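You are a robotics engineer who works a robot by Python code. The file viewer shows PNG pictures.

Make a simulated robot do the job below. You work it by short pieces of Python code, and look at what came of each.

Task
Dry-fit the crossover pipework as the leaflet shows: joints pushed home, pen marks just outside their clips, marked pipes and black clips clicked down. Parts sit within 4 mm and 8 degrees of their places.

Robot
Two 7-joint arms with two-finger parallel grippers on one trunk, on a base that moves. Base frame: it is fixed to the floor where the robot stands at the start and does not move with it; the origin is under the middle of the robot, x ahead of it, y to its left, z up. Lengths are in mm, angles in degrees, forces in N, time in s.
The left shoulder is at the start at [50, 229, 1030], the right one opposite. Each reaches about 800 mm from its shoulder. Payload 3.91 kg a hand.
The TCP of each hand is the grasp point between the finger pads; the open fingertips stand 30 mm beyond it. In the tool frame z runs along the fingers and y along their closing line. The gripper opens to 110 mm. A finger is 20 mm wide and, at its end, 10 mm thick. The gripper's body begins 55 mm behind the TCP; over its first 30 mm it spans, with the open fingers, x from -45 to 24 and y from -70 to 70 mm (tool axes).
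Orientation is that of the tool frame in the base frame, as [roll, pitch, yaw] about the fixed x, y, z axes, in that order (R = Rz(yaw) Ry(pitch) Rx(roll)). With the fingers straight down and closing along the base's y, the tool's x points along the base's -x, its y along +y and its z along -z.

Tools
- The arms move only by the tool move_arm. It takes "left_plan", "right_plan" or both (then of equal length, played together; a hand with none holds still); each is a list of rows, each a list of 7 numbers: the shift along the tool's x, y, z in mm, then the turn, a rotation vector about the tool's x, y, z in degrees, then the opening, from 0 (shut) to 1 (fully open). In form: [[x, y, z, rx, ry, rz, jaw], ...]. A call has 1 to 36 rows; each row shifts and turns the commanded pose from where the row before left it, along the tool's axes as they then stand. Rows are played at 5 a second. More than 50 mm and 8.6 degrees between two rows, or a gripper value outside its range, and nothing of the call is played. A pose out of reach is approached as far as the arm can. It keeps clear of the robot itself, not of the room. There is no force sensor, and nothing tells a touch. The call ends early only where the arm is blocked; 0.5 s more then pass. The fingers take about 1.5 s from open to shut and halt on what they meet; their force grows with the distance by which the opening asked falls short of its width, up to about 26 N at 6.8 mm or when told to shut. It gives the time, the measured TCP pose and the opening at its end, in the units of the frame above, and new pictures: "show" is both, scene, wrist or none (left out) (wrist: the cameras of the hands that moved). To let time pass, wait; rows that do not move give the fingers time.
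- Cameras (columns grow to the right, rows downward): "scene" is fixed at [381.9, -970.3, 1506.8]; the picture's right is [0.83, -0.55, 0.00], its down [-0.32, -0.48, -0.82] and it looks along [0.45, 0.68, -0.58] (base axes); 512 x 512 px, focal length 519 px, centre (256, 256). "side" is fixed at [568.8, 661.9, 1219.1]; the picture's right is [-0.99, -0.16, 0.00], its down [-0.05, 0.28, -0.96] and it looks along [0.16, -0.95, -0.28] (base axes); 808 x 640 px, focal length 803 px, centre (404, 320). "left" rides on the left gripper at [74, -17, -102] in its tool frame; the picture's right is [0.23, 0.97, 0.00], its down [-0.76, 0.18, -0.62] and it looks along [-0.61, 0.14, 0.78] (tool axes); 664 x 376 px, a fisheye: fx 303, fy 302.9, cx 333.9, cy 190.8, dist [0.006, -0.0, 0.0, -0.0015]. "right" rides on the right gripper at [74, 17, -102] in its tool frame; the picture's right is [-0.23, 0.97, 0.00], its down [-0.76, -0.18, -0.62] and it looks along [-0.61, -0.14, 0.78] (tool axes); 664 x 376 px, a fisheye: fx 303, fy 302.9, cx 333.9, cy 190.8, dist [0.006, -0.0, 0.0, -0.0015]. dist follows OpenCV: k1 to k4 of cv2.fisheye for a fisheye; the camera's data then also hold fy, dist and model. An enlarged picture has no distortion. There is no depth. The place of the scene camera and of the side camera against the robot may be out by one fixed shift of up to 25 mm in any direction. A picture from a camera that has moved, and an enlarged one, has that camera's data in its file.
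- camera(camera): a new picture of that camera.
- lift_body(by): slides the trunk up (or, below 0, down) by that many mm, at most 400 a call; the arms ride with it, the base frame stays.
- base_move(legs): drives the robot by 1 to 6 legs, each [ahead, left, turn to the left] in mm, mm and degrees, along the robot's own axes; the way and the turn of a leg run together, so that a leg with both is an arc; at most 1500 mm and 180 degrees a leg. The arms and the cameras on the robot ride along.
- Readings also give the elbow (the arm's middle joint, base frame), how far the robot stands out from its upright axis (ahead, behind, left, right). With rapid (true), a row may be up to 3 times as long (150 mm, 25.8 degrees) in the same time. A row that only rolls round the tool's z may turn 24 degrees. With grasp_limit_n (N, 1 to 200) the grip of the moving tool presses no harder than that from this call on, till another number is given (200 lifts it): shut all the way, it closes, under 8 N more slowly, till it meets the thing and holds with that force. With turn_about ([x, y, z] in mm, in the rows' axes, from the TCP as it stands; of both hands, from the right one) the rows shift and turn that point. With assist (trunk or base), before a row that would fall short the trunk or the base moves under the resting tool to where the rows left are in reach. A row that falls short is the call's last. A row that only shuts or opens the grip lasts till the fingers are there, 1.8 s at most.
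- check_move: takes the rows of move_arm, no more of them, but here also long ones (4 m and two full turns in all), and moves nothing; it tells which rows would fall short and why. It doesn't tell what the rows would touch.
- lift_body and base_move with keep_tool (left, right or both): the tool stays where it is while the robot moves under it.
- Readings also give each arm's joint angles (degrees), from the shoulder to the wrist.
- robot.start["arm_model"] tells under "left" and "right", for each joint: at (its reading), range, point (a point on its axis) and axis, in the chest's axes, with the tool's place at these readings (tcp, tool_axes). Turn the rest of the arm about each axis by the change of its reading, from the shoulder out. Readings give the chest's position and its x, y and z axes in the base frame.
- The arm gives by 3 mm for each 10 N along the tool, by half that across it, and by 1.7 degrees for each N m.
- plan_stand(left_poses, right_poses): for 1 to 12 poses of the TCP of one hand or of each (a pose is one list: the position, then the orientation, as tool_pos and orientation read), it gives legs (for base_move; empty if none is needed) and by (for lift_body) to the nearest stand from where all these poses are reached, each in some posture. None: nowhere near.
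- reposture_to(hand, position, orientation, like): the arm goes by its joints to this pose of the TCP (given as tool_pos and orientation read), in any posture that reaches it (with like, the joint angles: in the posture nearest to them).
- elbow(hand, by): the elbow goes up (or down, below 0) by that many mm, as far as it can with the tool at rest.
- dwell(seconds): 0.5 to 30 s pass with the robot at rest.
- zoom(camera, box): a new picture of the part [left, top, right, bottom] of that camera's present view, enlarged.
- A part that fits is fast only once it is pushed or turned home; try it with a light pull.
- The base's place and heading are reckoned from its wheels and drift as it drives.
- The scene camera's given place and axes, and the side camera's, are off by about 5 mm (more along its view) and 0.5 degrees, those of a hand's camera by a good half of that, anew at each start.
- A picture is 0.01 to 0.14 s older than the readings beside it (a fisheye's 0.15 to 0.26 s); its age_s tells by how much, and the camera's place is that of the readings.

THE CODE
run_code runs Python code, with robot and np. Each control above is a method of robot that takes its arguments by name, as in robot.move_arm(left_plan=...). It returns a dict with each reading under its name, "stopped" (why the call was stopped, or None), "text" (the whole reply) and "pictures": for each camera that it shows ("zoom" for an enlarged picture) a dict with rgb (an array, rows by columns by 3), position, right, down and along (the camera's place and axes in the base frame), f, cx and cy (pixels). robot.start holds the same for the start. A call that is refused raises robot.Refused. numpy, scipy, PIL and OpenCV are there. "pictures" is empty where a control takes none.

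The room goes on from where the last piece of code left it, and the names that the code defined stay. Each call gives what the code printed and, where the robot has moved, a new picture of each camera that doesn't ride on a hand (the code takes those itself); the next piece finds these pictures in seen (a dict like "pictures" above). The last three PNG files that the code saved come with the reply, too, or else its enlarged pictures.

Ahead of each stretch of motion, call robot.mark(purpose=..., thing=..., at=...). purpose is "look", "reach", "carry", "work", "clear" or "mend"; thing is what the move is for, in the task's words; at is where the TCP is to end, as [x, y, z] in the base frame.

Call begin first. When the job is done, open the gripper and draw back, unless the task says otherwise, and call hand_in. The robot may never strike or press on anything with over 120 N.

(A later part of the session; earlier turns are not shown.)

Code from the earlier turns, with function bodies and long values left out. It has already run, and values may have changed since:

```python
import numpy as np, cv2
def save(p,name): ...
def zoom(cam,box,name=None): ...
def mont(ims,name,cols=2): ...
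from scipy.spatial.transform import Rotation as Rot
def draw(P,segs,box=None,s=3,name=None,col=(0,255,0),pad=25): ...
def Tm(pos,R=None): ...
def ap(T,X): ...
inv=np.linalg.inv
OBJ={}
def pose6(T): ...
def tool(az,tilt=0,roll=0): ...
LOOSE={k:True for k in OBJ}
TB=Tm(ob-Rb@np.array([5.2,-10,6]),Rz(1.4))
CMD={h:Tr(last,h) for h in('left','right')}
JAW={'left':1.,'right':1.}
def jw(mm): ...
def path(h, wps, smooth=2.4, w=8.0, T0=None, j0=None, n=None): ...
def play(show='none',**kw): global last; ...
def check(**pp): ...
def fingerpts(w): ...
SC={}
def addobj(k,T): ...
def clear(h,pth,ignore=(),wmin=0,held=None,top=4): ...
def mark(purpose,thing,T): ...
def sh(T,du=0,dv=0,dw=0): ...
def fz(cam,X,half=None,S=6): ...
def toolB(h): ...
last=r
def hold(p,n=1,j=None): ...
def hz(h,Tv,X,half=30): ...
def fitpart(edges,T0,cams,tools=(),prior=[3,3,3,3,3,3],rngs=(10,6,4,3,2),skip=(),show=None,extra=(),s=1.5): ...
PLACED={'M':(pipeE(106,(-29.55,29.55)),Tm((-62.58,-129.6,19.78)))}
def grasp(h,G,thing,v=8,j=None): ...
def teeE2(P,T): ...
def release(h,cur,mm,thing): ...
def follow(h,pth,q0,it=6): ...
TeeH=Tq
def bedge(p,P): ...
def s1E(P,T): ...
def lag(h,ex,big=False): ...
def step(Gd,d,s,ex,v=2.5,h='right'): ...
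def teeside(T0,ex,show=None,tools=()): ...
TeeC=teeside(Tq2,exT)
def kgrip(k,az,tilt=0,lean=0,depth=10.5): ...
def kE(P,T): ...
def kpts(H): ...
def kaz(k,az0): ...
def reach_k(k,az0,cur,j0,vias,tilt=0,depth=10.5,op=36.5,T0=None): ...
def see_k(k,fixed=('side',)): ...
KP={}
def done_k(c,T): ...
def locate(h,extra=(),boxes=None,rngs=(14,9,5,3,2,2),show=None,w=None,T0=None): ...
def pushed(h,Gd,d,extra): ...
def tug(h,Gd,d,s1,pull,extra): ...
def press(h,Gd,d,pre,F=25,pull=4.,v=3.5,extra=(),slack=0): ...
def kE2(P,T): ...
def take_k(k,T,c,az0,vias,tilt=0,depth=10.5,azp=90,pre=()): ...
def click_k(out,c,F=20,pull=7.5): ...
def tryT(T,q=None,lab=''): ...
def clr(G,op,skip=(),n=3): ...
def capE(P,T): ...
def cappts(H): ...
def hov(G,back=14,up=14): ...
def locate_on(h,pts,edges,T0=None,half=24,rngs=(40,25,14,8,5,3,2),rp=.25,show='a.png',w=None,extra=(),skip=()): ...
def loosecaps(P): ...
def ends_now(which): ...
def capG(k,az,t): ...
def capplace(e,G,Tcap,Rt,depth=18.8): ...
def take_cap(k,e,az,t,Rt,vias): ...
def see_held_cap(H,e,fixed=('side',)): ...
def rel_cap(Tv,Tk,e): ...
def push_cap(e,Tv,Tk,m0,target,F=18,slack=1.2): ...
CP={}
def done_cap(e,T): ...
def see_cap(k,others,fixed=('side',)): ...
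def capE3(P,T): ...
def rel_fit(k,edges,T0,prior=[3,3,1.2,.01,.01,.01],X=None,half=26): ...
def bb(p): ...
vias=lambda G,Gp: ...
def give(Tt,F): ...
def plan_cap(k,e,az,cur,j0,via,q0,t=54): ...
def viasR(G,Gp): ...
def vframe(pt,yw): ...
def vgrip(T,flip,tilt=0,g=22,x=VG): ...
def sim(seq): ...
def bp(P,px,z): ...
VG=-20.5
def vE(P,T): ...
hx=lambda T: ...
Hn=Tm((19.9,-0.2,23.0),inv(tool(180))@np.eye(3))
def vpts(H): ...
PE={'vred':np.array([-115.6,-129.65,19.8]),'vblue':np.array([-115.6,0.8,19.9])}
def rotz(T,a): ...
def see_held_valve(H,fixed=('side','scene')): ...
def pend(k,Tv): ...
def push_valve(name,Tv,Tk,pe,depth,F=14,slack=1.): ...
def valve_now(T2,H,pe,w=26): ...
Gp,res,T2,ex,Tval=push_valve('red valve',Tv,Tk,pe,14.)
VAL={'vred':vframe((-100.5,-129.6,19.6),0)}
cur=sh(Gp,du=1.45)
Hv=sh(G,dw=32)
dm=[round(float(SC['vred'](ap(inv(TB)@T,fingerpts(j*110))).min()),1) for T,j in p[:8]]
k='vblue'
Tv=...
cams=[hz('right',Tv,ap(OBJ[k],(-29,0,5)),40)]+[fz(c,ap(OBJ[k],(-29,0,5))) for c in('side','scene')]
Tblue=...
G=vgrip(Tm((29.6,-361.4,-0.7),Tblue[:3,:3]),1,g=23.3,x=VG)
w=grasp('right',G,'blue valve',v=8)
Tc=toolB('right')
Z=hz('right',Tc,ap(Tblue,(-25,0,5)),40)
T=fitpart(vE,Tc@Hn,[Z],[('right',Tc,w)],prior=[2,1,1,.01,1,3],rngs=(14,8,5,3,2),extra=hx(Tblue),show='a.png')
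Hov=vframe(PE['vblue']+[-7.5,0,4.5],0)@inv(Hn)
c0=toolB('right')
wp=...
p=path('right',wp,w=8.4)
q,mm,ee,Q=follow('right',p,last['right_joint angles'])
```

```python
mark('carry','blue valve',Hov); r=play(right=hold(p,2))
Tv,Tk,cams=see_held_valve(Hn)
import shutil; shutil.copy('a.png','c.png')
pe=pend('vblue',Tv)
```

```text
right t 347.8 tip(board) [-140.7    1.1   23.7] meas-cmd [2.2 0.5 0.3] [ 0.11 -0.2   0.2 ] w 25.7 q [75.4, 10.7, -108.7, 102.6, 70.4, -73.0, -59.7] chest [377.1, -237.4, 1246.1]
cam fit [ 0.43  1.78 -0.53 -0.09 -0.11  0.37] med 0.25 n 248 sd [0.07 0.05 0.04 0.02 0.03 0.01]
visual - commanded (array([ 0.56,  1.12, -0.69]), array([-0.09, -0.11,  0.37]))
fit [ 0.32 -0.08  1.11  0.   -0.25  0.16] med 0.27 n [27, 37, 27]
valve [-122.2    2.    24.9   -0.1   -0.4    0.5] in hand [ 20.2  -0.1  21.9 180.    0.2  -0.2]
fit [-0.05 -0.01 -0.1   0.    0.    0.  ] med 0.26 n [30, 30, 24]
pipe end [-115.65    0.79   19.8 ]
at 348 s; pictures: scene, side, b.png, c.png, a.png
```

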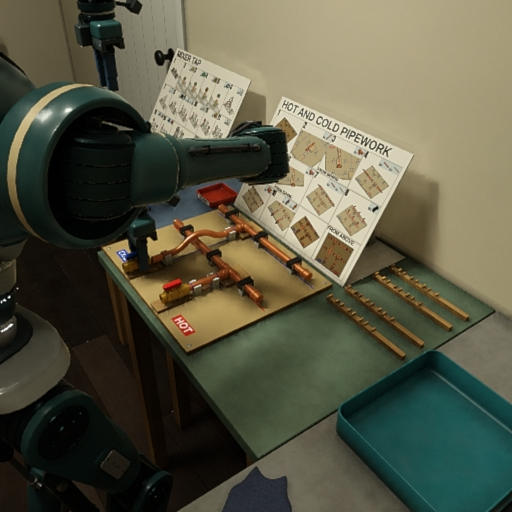

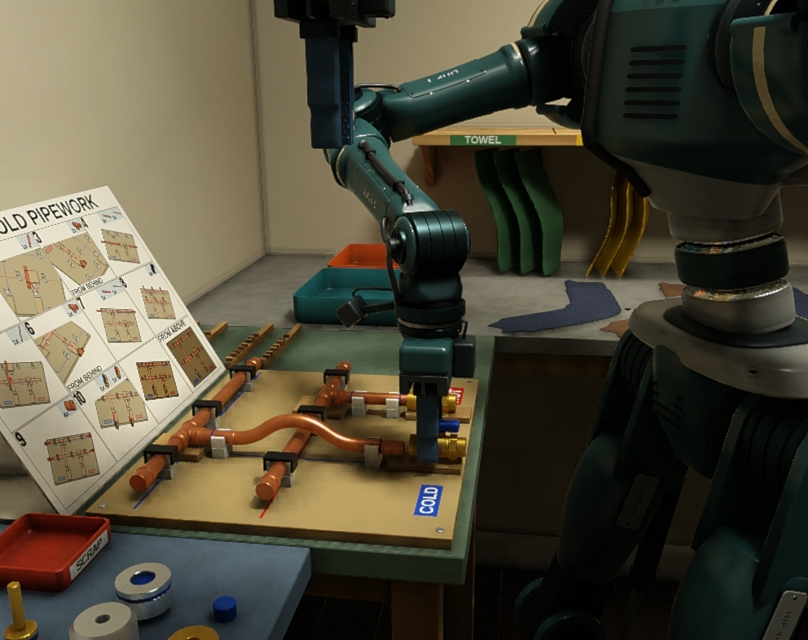

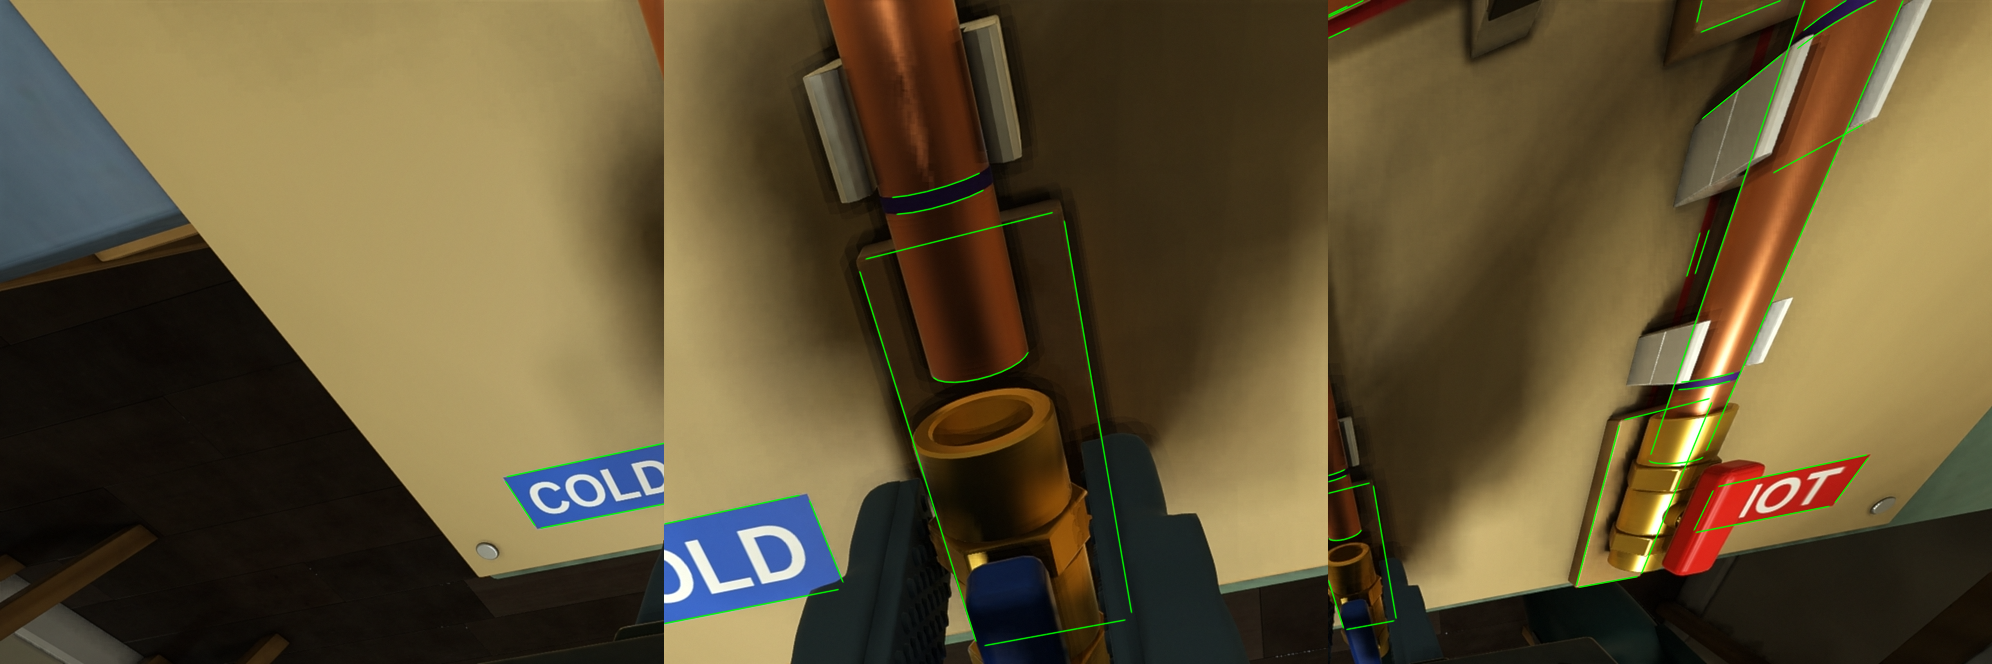

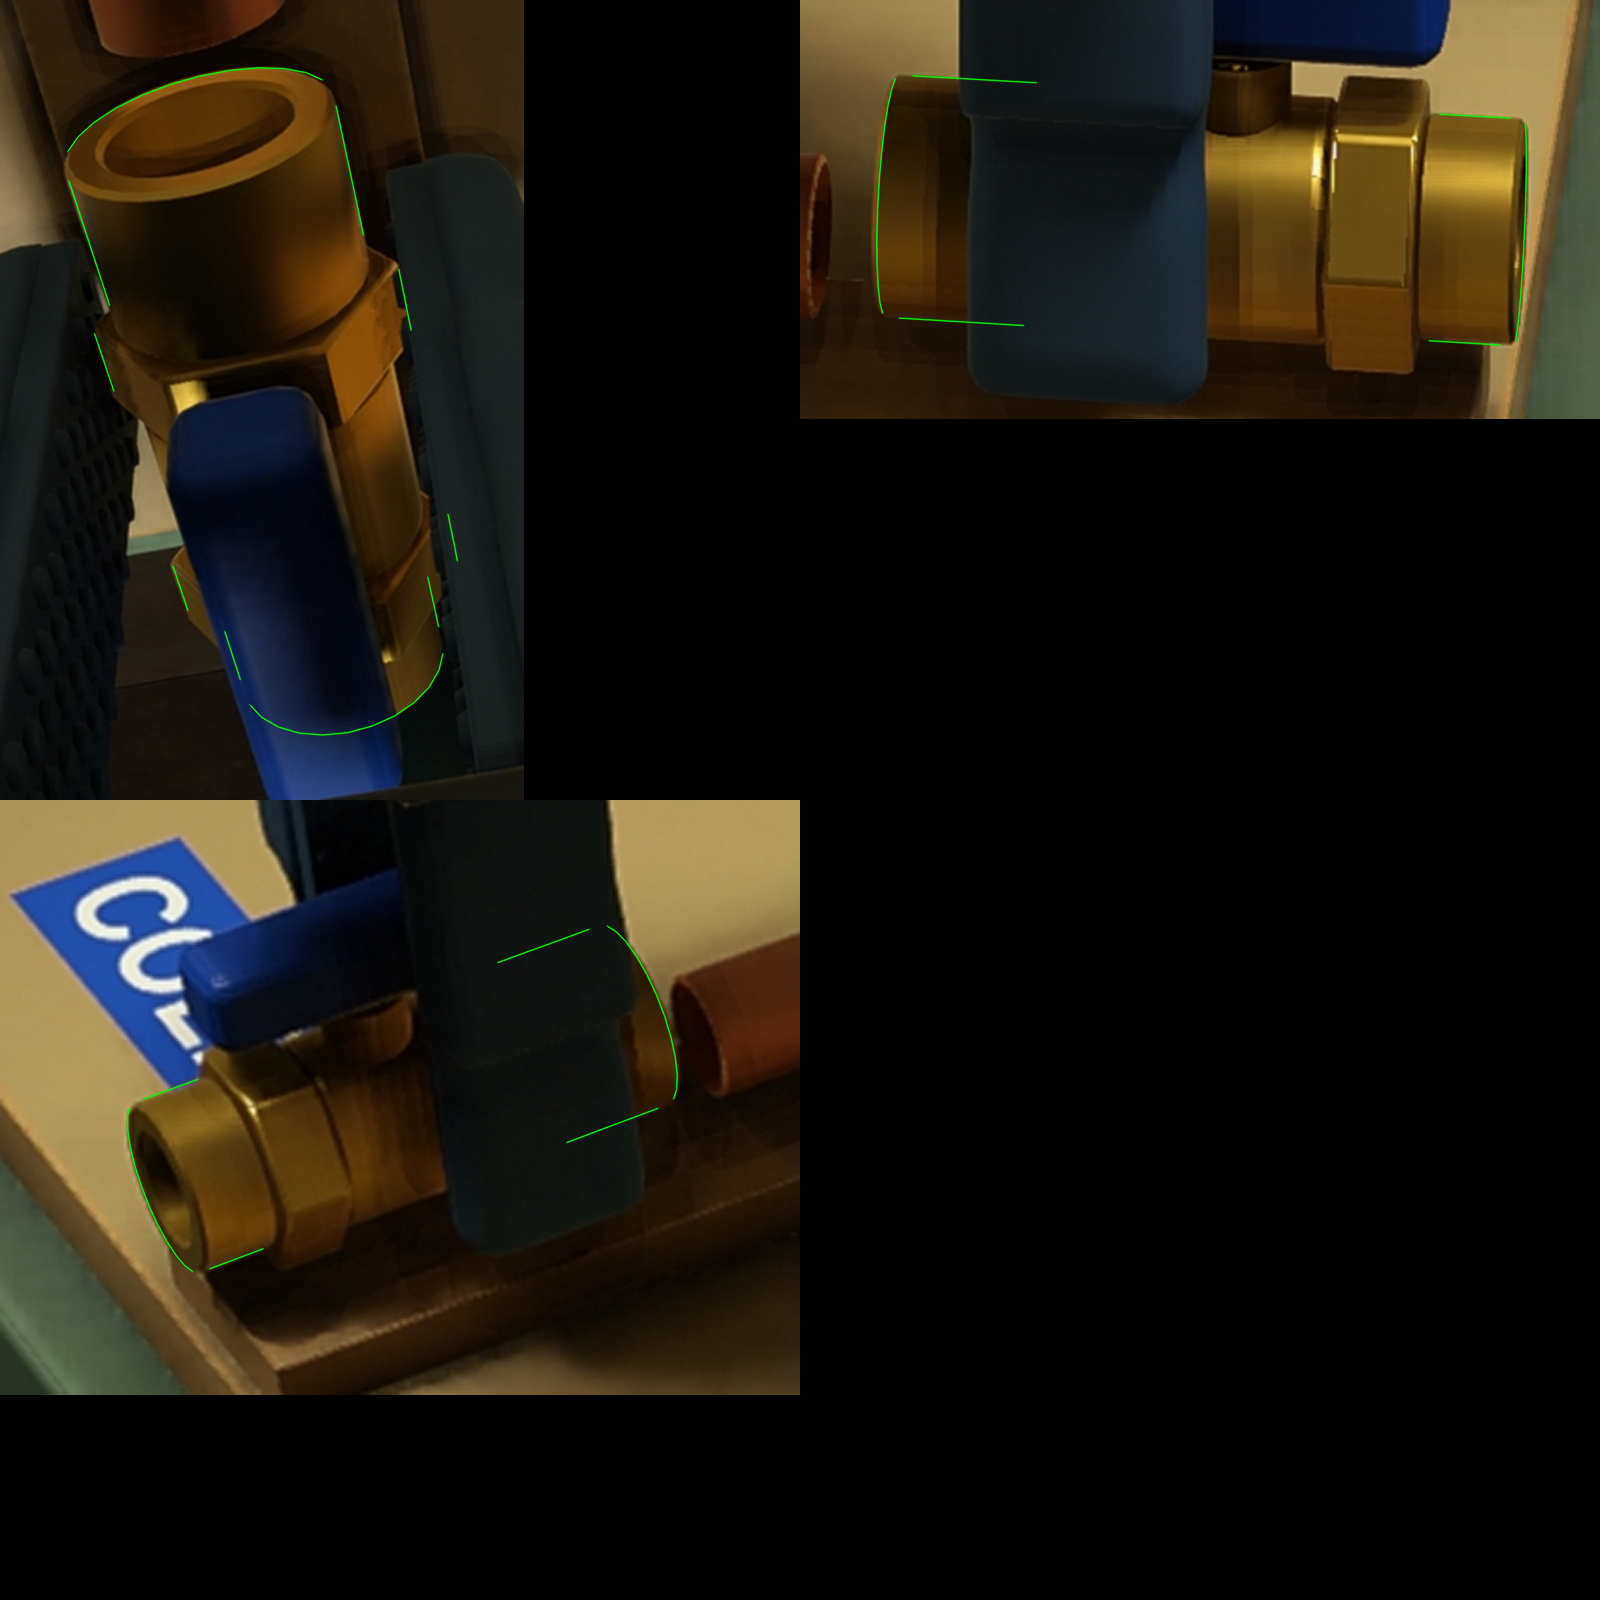

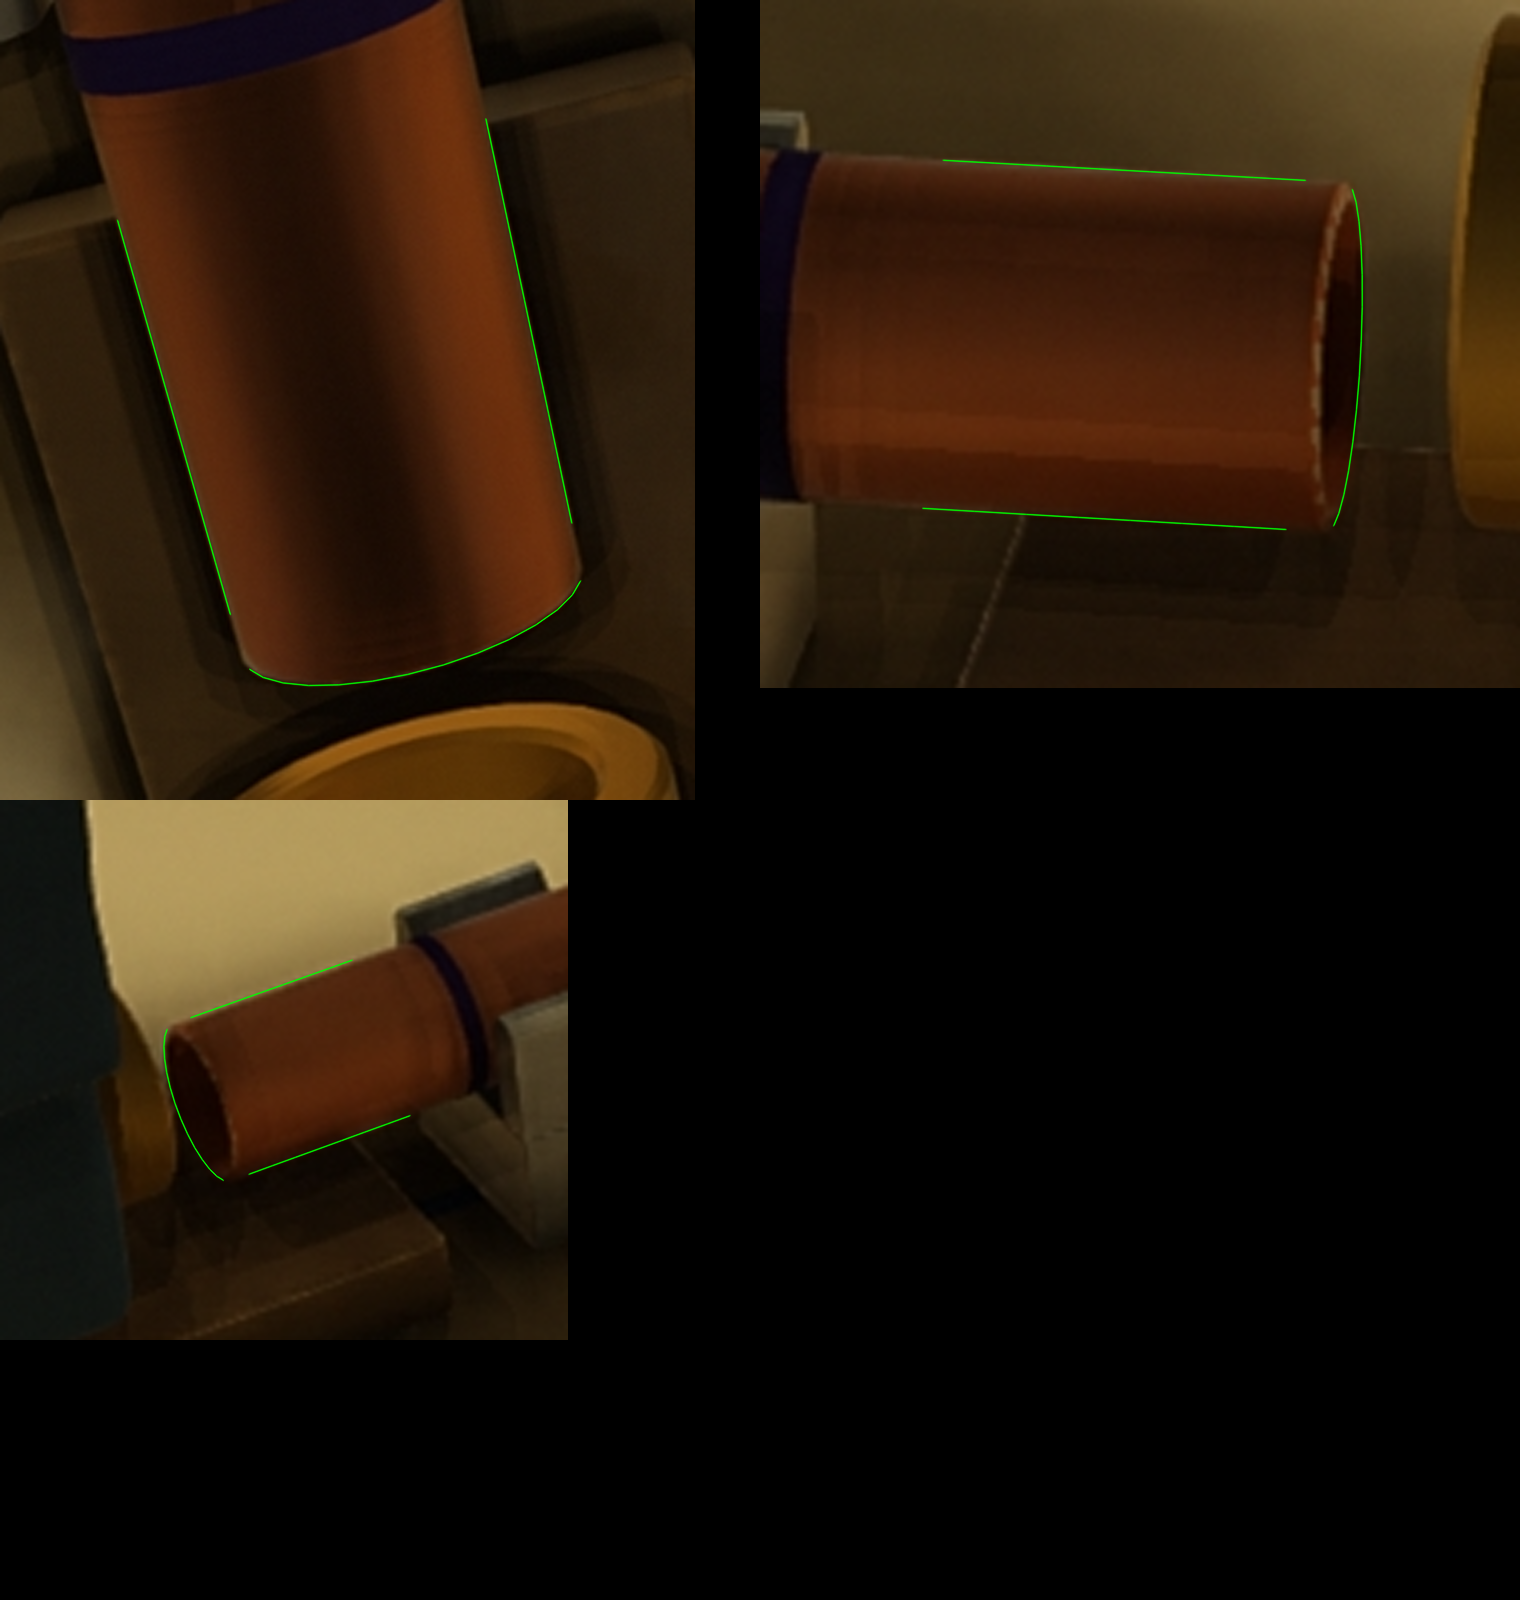

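```python
Hh=inv(Tv)@Tk
Gp,res,T2,ex,Tval=push_valve('blue valve',Tv,Tk,pe,15.1,F=15,slack=.7)
```

```text
shift [ 0.56  1.12 -0.69]
right t 350.5 tip(board) [-119.9    0.3   18. ] meas-cmd [-2.2 -0.3  0.4] [0.09 0.4  0.3 ] w 25.7 q [75.3, 12.5, -108.5, 99.8, 71.6, -71.6, -64.3] chest [377.3, -236.1, 1246.3]
cam fit [ 0.77  0.24 -0.27 -0.04  0.33  0.39] med 0.25 n 270 sd [0.07 0.05 0.03 0.02 0.03 0.01]
visual - commanded (array([-3.27, -0.34,  0.13]), array([-0.04,  0.33,  0.39]))
pushed: hand is -0.07 past the expected home, aim 3.21
fit [-0.23 -0.01 -0.07 -0.    0.22 -0.17] med 0.29 n [20, 35, 26]
valve [-100.8    0.4   19.6   -0.     0.3    0.4] on by 14.82 in hand [  20.    -0.1   22.  -180.     0.     0. ]
at 351 s; pictures: scene, side, a.png
```

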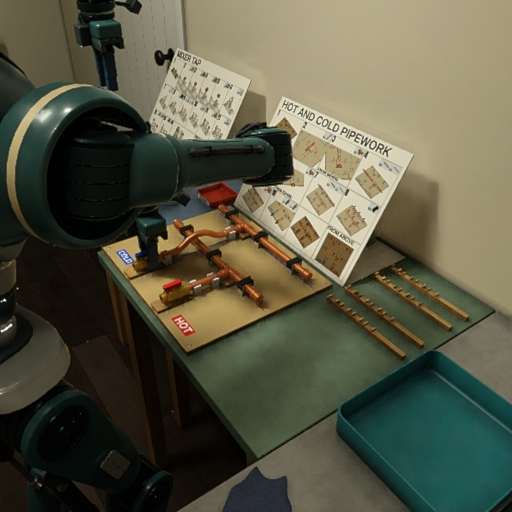

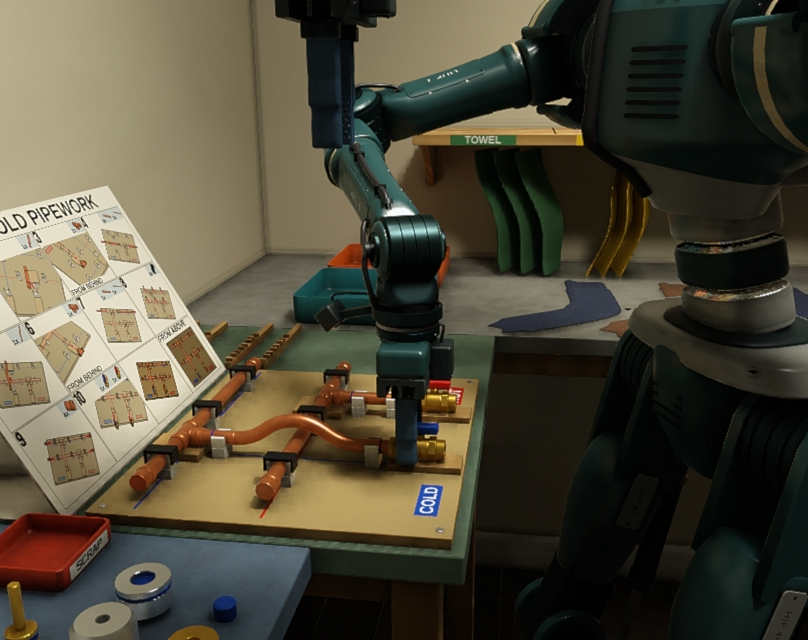

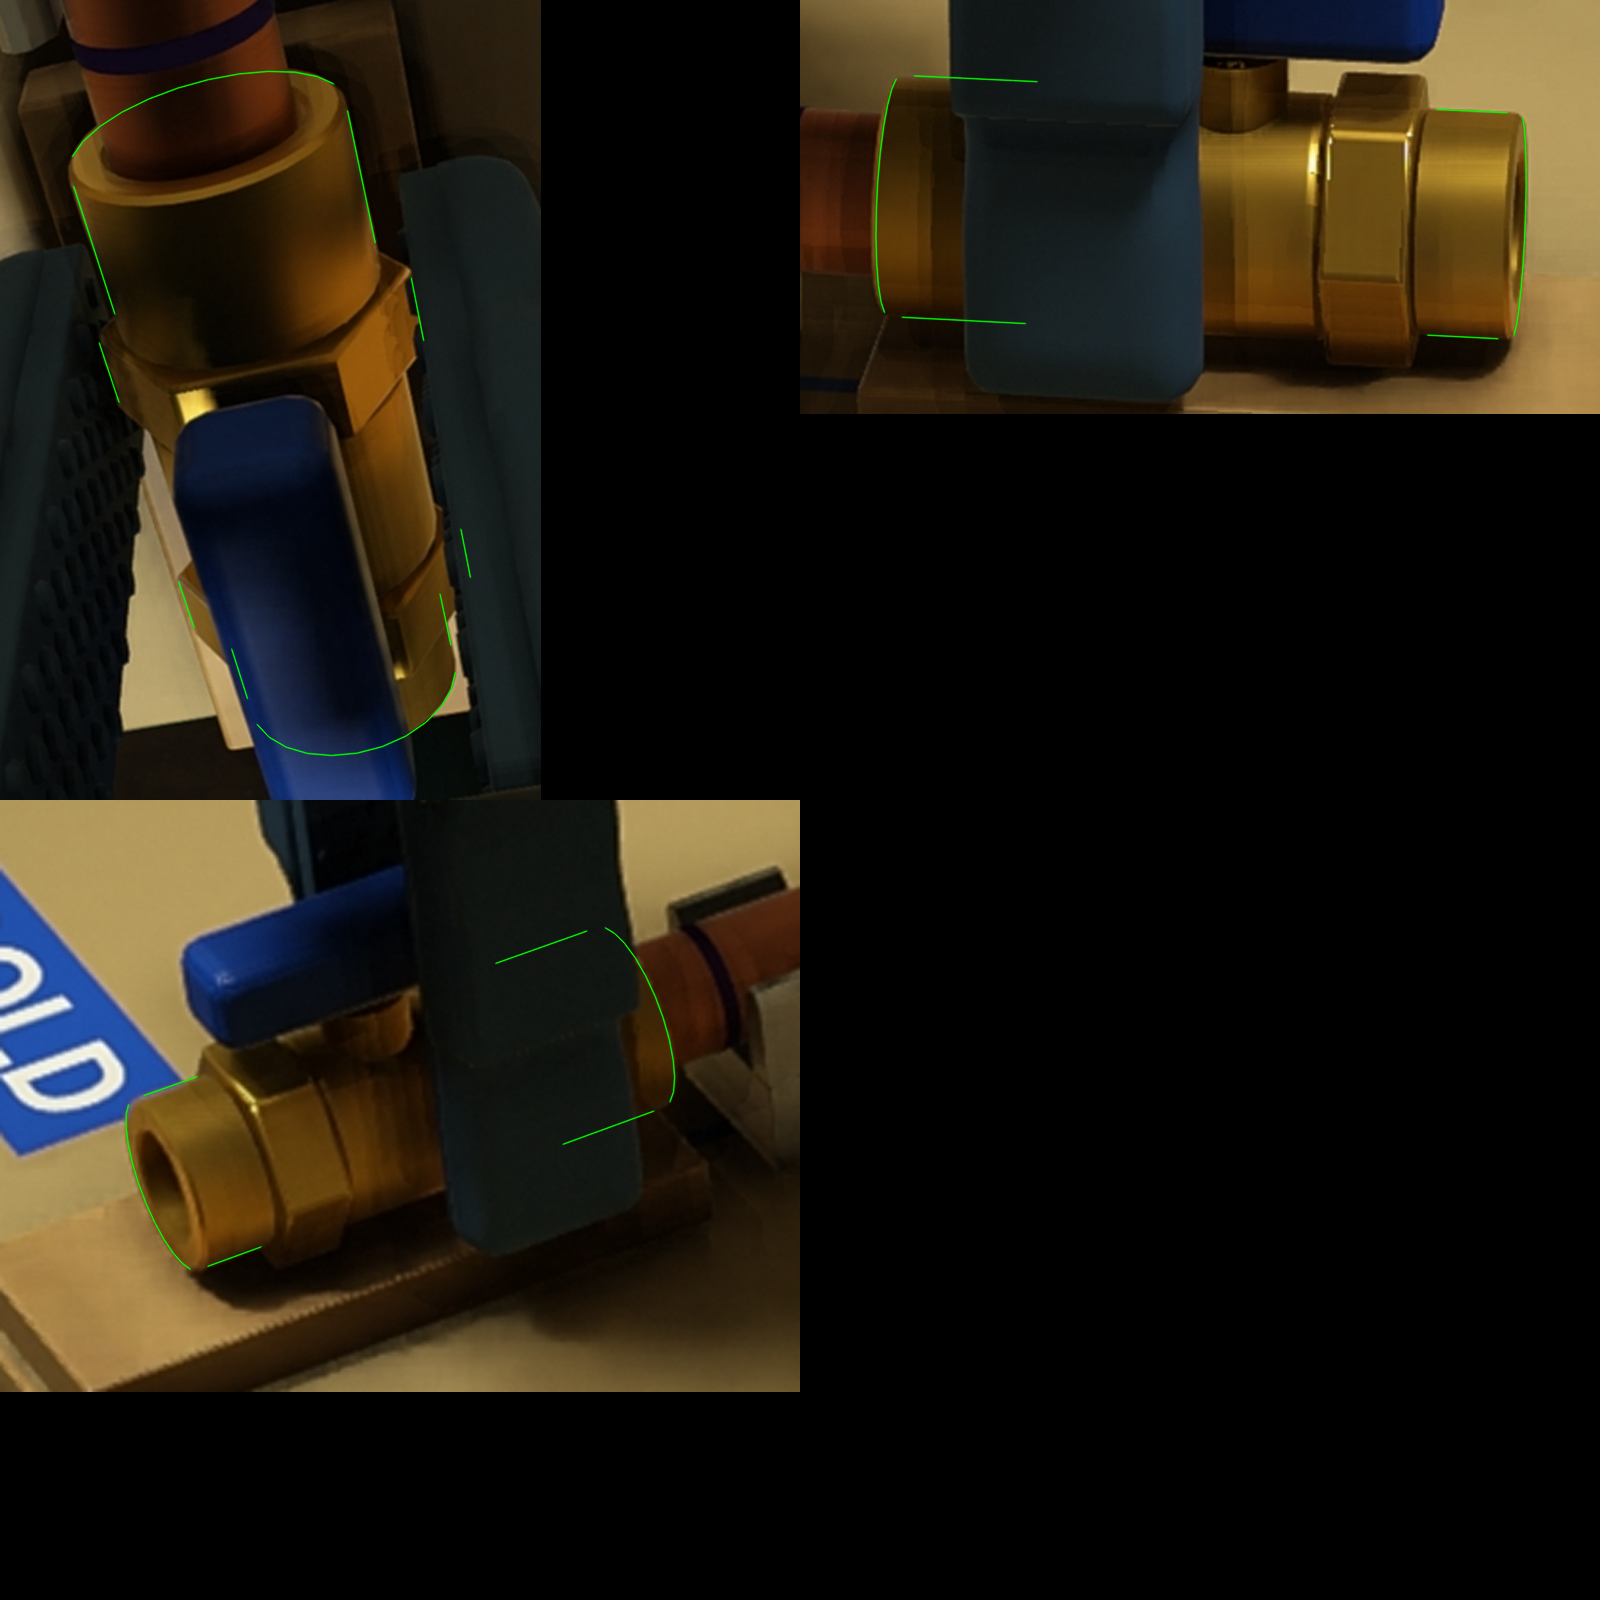

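```python
VAL['vblue']=vframe((-100.7,0.5,19.6),0)
print({k:np.array(pose6(T)) for k,T in CP.items()}); print({k:np.array(pose6(T)) for k,T in KP.items()}); print(np.array(pose6(TeeC)),np.array(pose6(TeeH))); print(PLACED.keys())
```

```text
{'cL': array([125.6,  86.3,  19.5,  90.5,   0.3,   0.1]), 'hL': array([-0.1, 86.5, 19.5, 90.5, 15.1,  0.5]), 'hR': array([   0.3, -215.5,   19.5,  -89.6,   65. ,    0.4]), 'cR': array([ 125.4, -214.7,   19.5,  -92.6,   62.6,   -2.1])}
{'cR': array([ 125.4, -186.8,   31.7,    0. ,    0. ,    0. ]), 'cM': array([125.5, -64.4,  31.7,   0. ,   0. ,   0. ]), 'cL': array([125.5,  57.9,  31.7,   0. ,   0. ,   0. ]), 'hL': array([ 0.2, 58. , 31.7,  0. ,  0. ,  0. ]), 'hM': array([  0.1, -64.4,  31.7,   0. ,   0. ,   0. ]), 'hR': array([   0.1, -186.7,   31.7,    0. ,    0. ,    0. ])}
[ 124.8    1.7   19.9    0.1   -0.1 -178.9] [  -0.3 -130.4   19.7    0.    -0.4  178.3]
dict_keys(['M', 'teeH', 'L2', 'X', 'boardedge', 'k_cR', 'k_cM', 'k_cL', 'k_hL', 'k_hM', 'k_hR'])
at 351 s; pictures: none, as the robot has not moved
```

```python
tools=[('right',T2,26)]
def fit2(name,E,T0,c,skip,prior,cams=('side','scene'),show=None,rngs=(14,9,6,4,3,2)):
    cs=[fz(n,c) for n in cams]
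    T=fitpart(E,T0,cs,tools,skip=skip,prior=prior,rngs=rngs); print(name,T[:3,3].round(2),'rot vs. before',np.degrees(Rot.from_matrix(T[:3,:3]@T0[:3,:3].T).as_rotvec()).round(1))
    return T,[draw(P,E(P,T),s=1,pad=40) for P in cs]
def fitim(im,n=380):
    s=n/max(im.shape[:2]); return cv2.resize(im,None,fx=s,fy=s,interpolation=cv2.INTER_CUBIC)
ims=[]; FIN={}
for e,T0 in CP.items():
    if e in('cL','hL'): T0=sh(T0,dv=2)
    FIN['cap'+e],im=fit2('cap '+e,capE,T0,ap(T0,(0,0,-10)),('cap_'+e,),[1,3,1,2,.01,2]); ims+=[fitim(i) for i in im]
mont(ims,'a.png',4); ims=[]
for n,T0 in(('teeC',TeeC),('teeH',TeeH)):
    FIN[n],im=fit2(n,teeE2,sh(T0,dv=1),T0[:3,3],('teeC','teeH'),[2,2,.3,.5,.5,2]); ims+=[fitim(i,700) for i in im]
mont(ims,'b.png',2); ims=[]
for e,T0 in KP.items():
    FIN['k'+e],im=fit2('clip '+e,kE,T0,T0[:3,3],('k_'+e,),[1,1,2,2,2,1],rngs=(8,5,3,2)); ims+=[fitim(i) for i in im]
mont(ims,'c.png',4)
```

```text
fit [ 0.01  0.37 -0.33 -0.9   0.   -0.6 ] med 0.23 n [43, 51]
cap cL [125.57  88.66  19.17] rot vs. before [-0.9  0.  -0.6]
fit [-0.2   0.2  -0.14 -1.01 -0.   -0.68] med 0.24 n [45, 50]
cap hL [-0.27 88.7  19.36] rot vs. before [-1.  -0.  -0.7]
fit [ 0.13 -0.65 -0.46  0.35  0.   -0.12] med 0.22 n [37, 45]
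cap hR [   0.41 -216.11   19.04] rot vs. before [ 0.3  0.  -0.1]
fit [ 0.43 -1.3  -0.26  0.91 -0.   -0.38] med 0.24 n [45, 43]
cap cR [ 125.84 -216.     19.24] rot vs. before [ 0.9 -0.  -0.4]
fit [ 0.2  -1.38 -0.11  0.1   0.01 -0.11] med 0.25 n [110, 122]
teeC [125.01   1.33  19.8 ] rot vs. before [ 0.1  0.  -0.1]
fit [ 0.27  0.36 -0.01 -0.04 -0.24  3.59] med 0.25 n [110, 122]
teeH [  -0.01 -129.04   19.66] rot vs. before [-0.  -0.2  3.6]
fit [-0.01 -0.    0.02 -0.16  0.3   0.3 ] med 0.18 n [35, 35]
clip cR [ 125.41 -186.85   31.72] rot vs. before [-0.2  0.3  0.3]
fit [-0.03  0.09  0.04 -0.7   0.29 -0.21] med 0.2 n [35, 35]
clip cM [125.44 -64.33  31.74] rot vs. before [-0.7  0.3 -0.2]
fit [-0.02  0.13  0.03 -0.51  0.37  0.06] med 0.25 n [35, 34]
clip cL [125.49  58.03  31.73] rot vs. before [-0.5  0.4  0.1]
fit [-0.1   0.13  0.04 -0.75  0.05 -0.84] med 0.21 n [35, 35]
clip hL [ 0.1  58.14 31.74] rot vs. before [-0.7  0.  -0.8]
fit [-0.09 -0.23  0.    0.39  0.02 -0.57] med 0.16 n [30, 35]
clip hM [  0.04 -64.6   31.7 ] rot vs. before [ 0.4  0.  -0.6]
fit [-0.06 -0.04 -0.06 -0.6  -0.11 -0.25] med 0.22 n [35, 33]
clip hR [   0.04 -186.79   31.64] rot vs. before [-0.6 -0.1 -0.3]
at 351 s; pictures: a.png, b.png, c.png
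```

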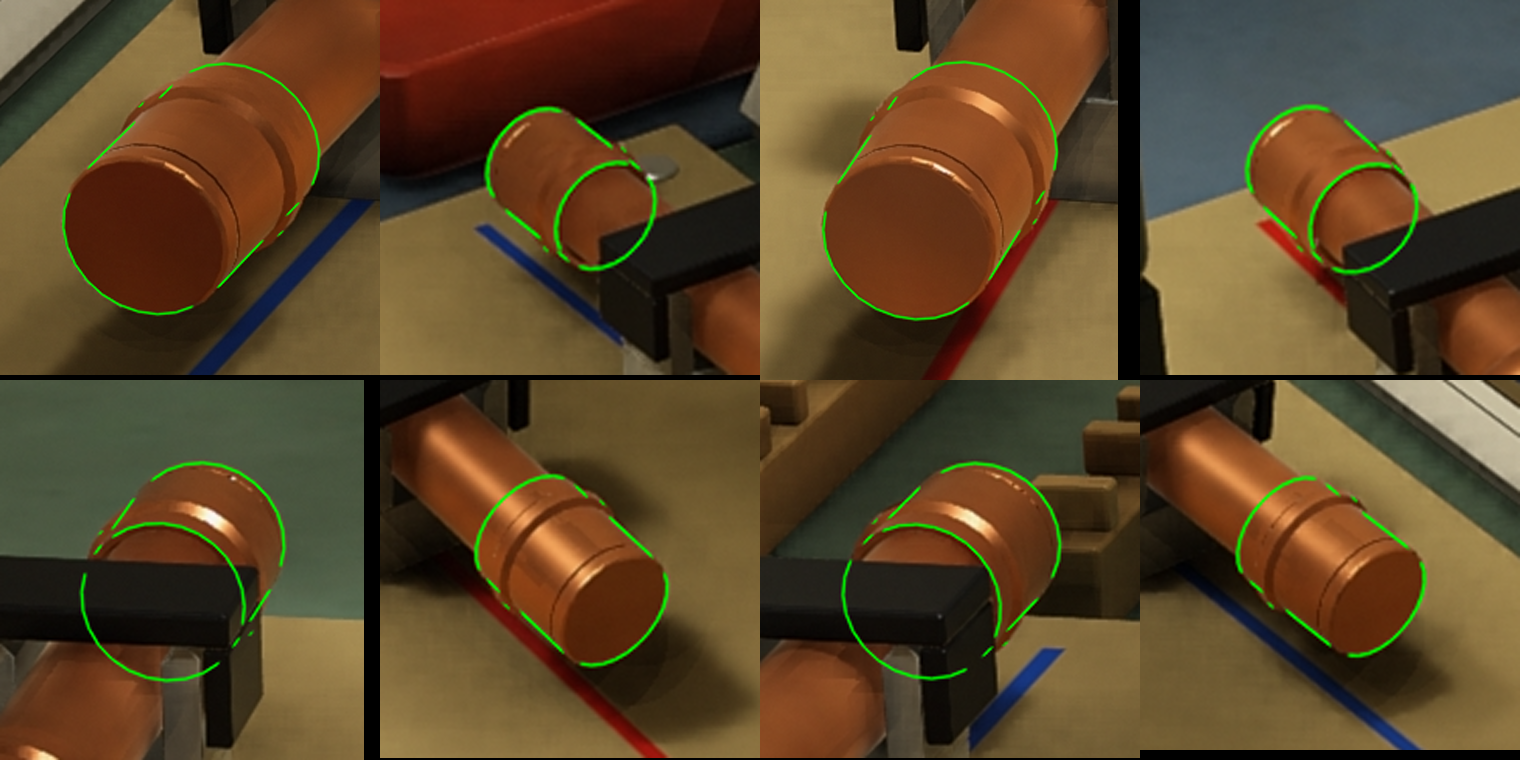

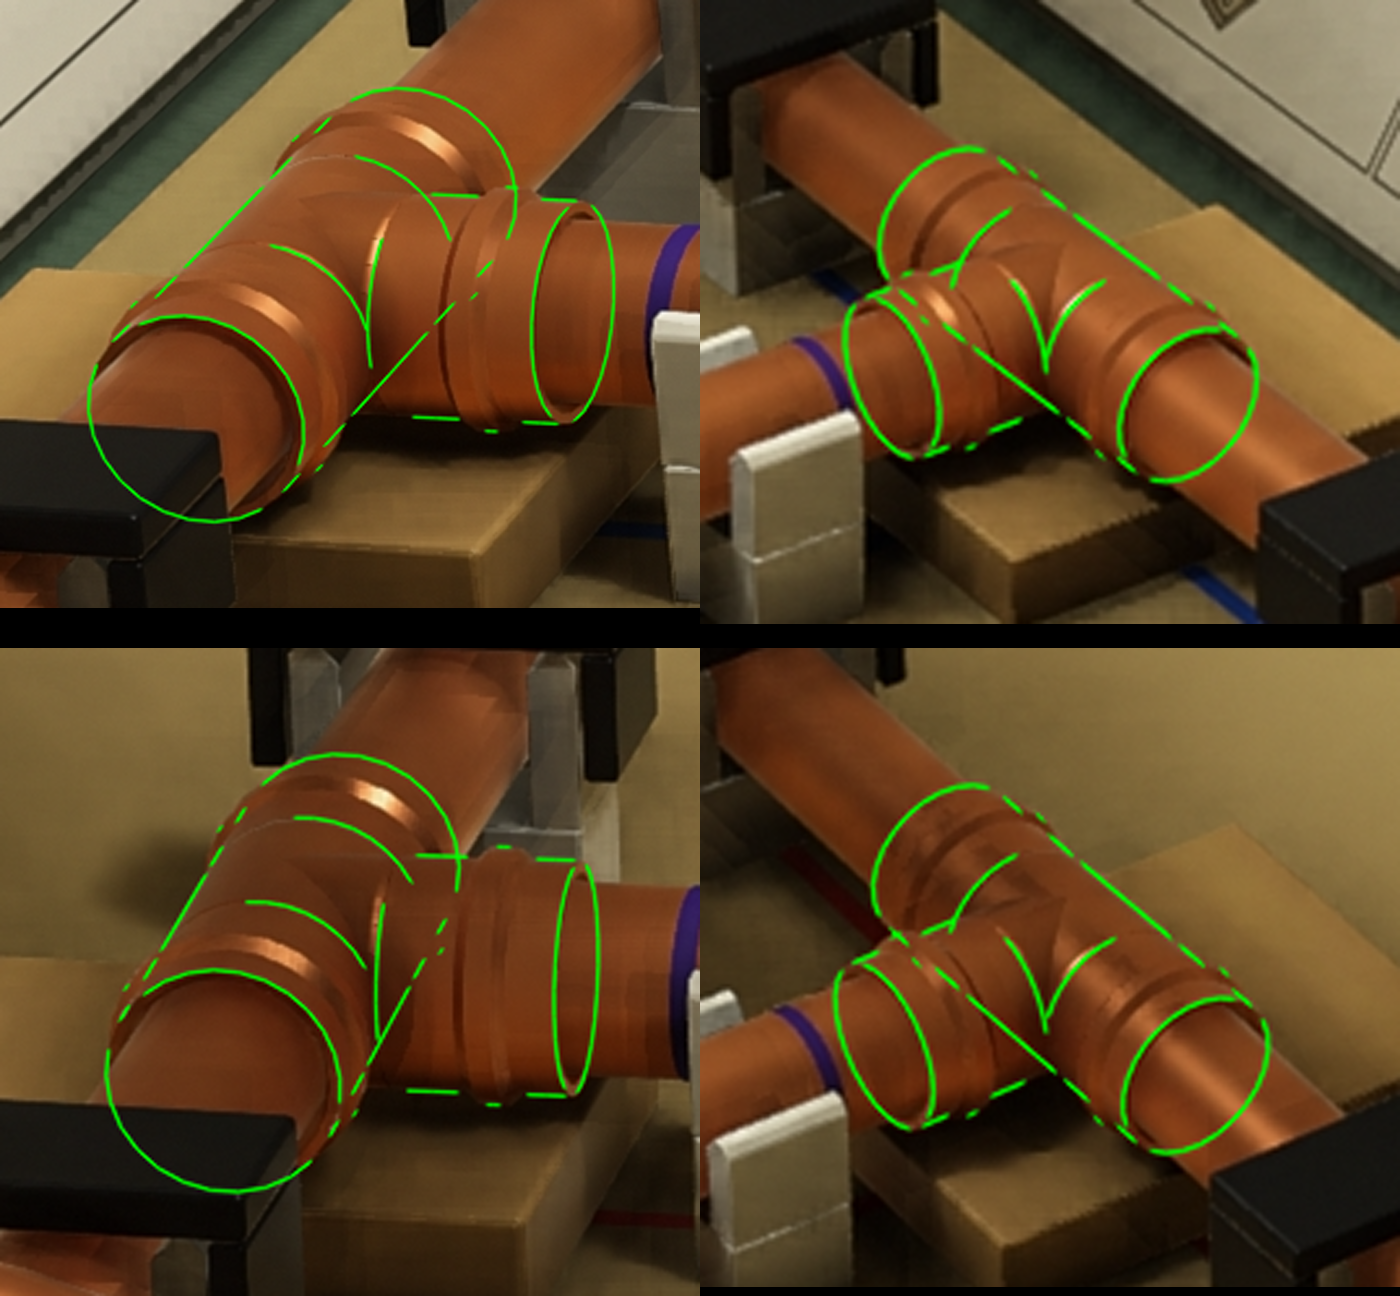

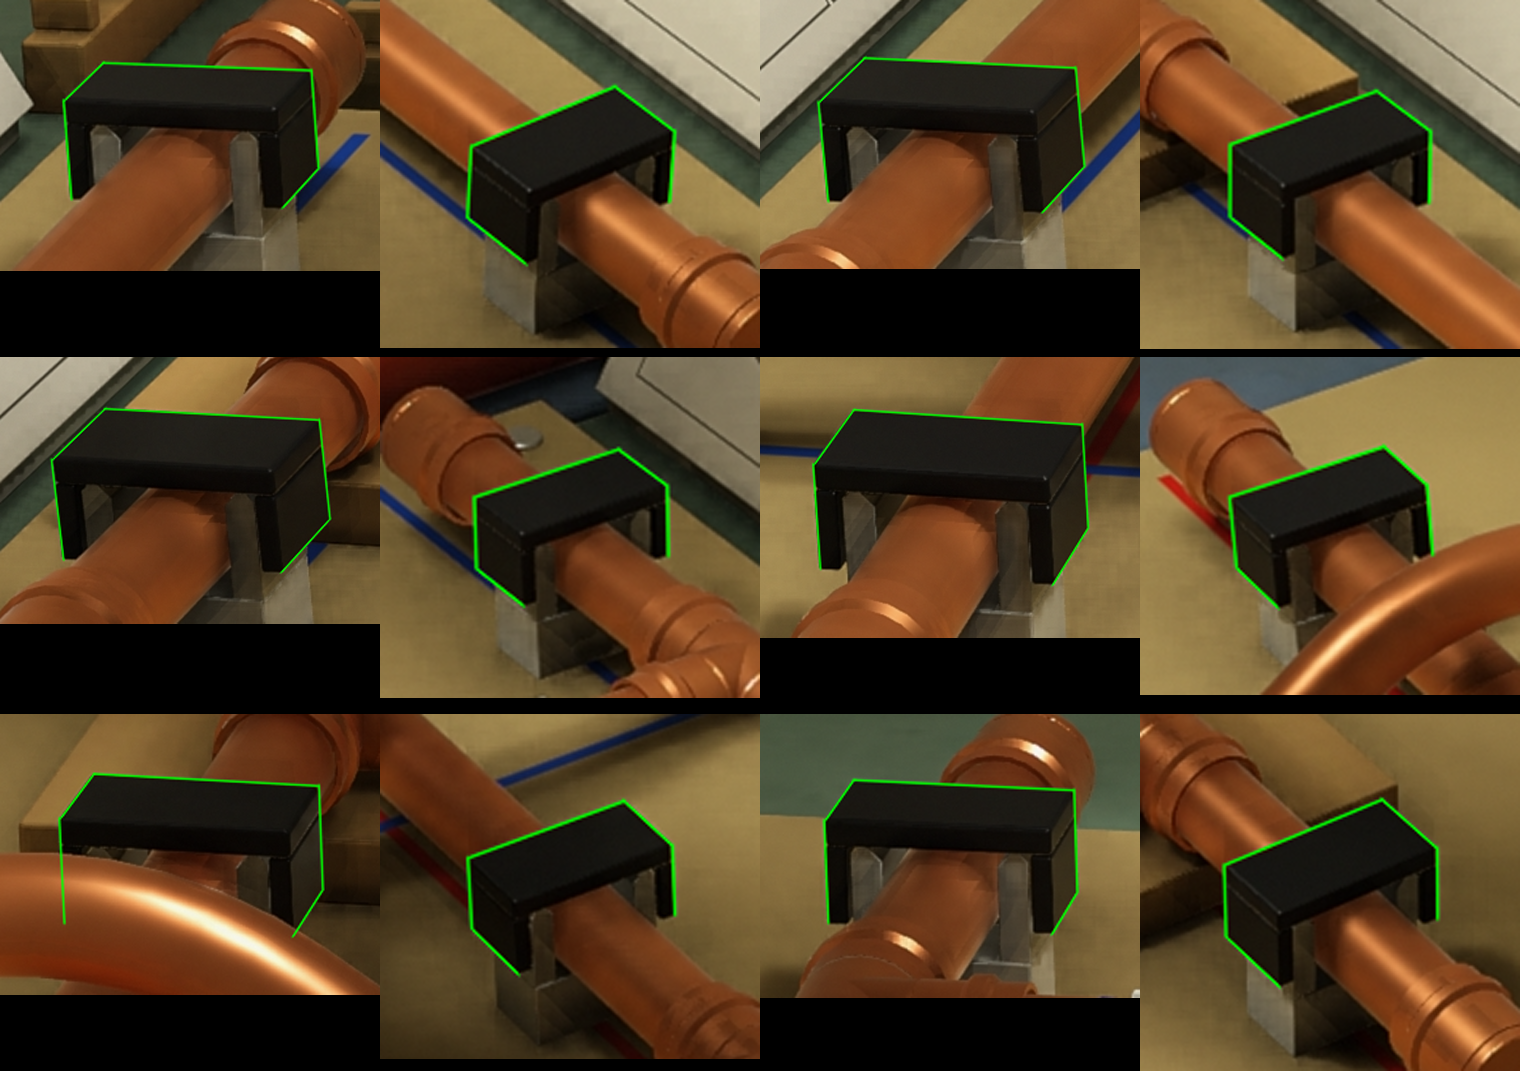

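```python
addobj('vblue',VAL['vblue'])
cur=sh(Gp,du=.3)
End=sh(cur,du=-15,dv=-30,dw=150)
wp=[(sh(cur,dw=48),14,jw(50)),(End,28,1.)]
p=path('right',wp,T0=TB@cur,j0=jw(35),w=8.4)
print([round(float(SC['vblue'](ap(inv(TB)@T,fingerpts(j*110))).min()),1) for T,j in p])
pl=[(CMD['left'],float(j)) for j in np.linspace(JAW['left'],1,len(p)+1)[1:]]
clear('right',p,top=4); rr=check(right=[(TB@cur,0.)]+p,left=[pl[0]]+pl)
q,mm,ee,Q=follow('right',p,last['right_joint angles']); print(q.round(),mm,ee); print(last['left_tool_pos'],last['left_orientation'],last['left_elbow'],last['right_elbow'],(TB@End)[:3,3])
```

```text
[4.9, 6.2, 9.4, 17.4, 27.3, 46.8, 70.8, 94.4, 109.8, 115.5]
clearance: [('finger', 'vblue', 4.9, 0), ('finger', 'vC', 7.1, 0), ('finger', 'X', 10.3, 0), ('finger', 'board', 14.6, 0)]
11 rows: every row is in reach
[ 87.  19. -93. 118.  85. -88. -58.] 26.175785883963968 8.33626535489196e-13
[718.9, 86.7, 1201.2] [-179.9, -0.1, 1.2] [451.4, 223.3, 1410.2] [807.2, -344.9, 1164.3] [ 677.03 -113.62 1022.89]
at 351 s; pictures: scene, side
```

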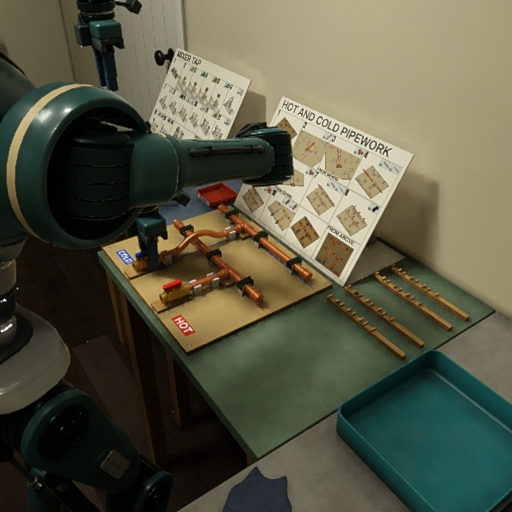

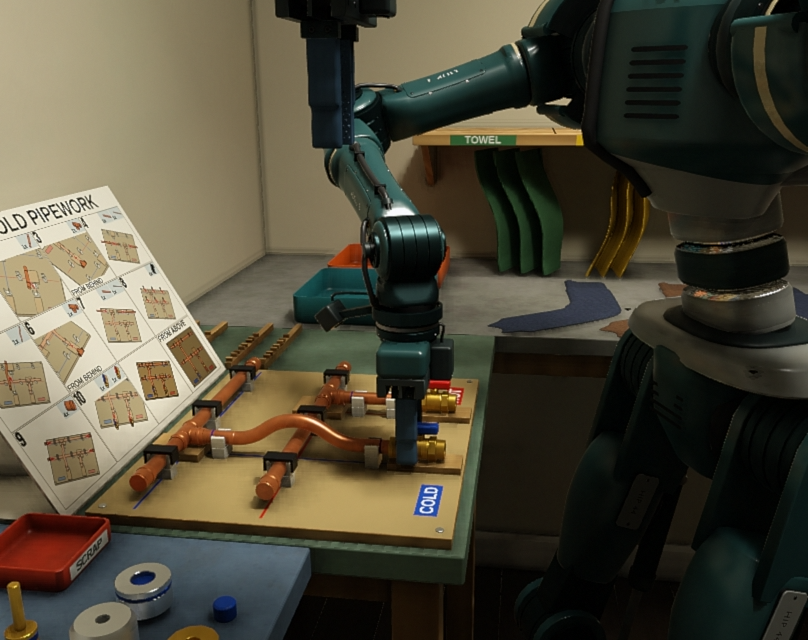

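```python
release('right',cur,35,'blue valve')
mark('clear','blue valve',End); p=path('right',wp,w=8.4); pl=[(CMD['left'],float(j)) for j in np.linspace(JAW['left'],1,len(p)+1)[1:]]
r=play(right=p,left=pl)
tools=[('right',toolB('right'),110)]; ims=[]
for k,T0 in VAL.items():
    FIN[k],im=fit2(k,vE,T0,ap(T0,(-25,0,5)),(k,),[2,1,1,.01,2,2],rngs=(6,4,3,2)); ims+=[fitim(i,700) for i in im]
mont(ims,'a.png',2)
save(zoom('side',[170,350,480,530]),'b.png'); save(zoom('scene',[110,180,340,360]),'c.png')
```

```text
right t 351.3 tip(board) [-119.3    0.3   18.1] meas-cmd [ 1.2 -0.2  0.5] [-0.1  0.1  0.1] w 34.4 q [75.4, 12.3, -108.5, 99.8, 71.4, -72.0, -63.9] chest [377.3, -235.7, 1245.8]
left t 353.5 tip(board) [-88.9 170.3 345.9] meas-cmd [-0.1  0.1 -0.4] [ 0.16 -0.04  0.14] w 109.9 q [130.3, 34.0, -116.9, 99.1, -58.1, 83.8, 31.8] chest [377.4, -235.9, 1246.2]
right t 353.5 tip(board) [-132.4  -30.   168.8] meas-cmd [ 3.2 -0.5  1.2] [-0.2   0.19  0.1 ] w 109.9 q [89.8, 19.2, -96.2, 117.3, 87.2, -84.6, -58.5] chest [377.4, -235.9, 1246.2]
fit [-0.35  0.19 -0.03  0.    0.03  0.06] med 0.26 n [44, 44]
vred [-100.85 -129.41   19.57] rot vs. before [0.  0.  0.1]
fit [-0.1  -0.05  0.02 -0.    0.09  0.21] med 0.26 n [44, 44]
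vblue [-100.8     0.45   19.62] rot vs. before [-0.   0.1  0.2]
at 354 s; pictures: scene, side, a.png, b.png, c.png
```

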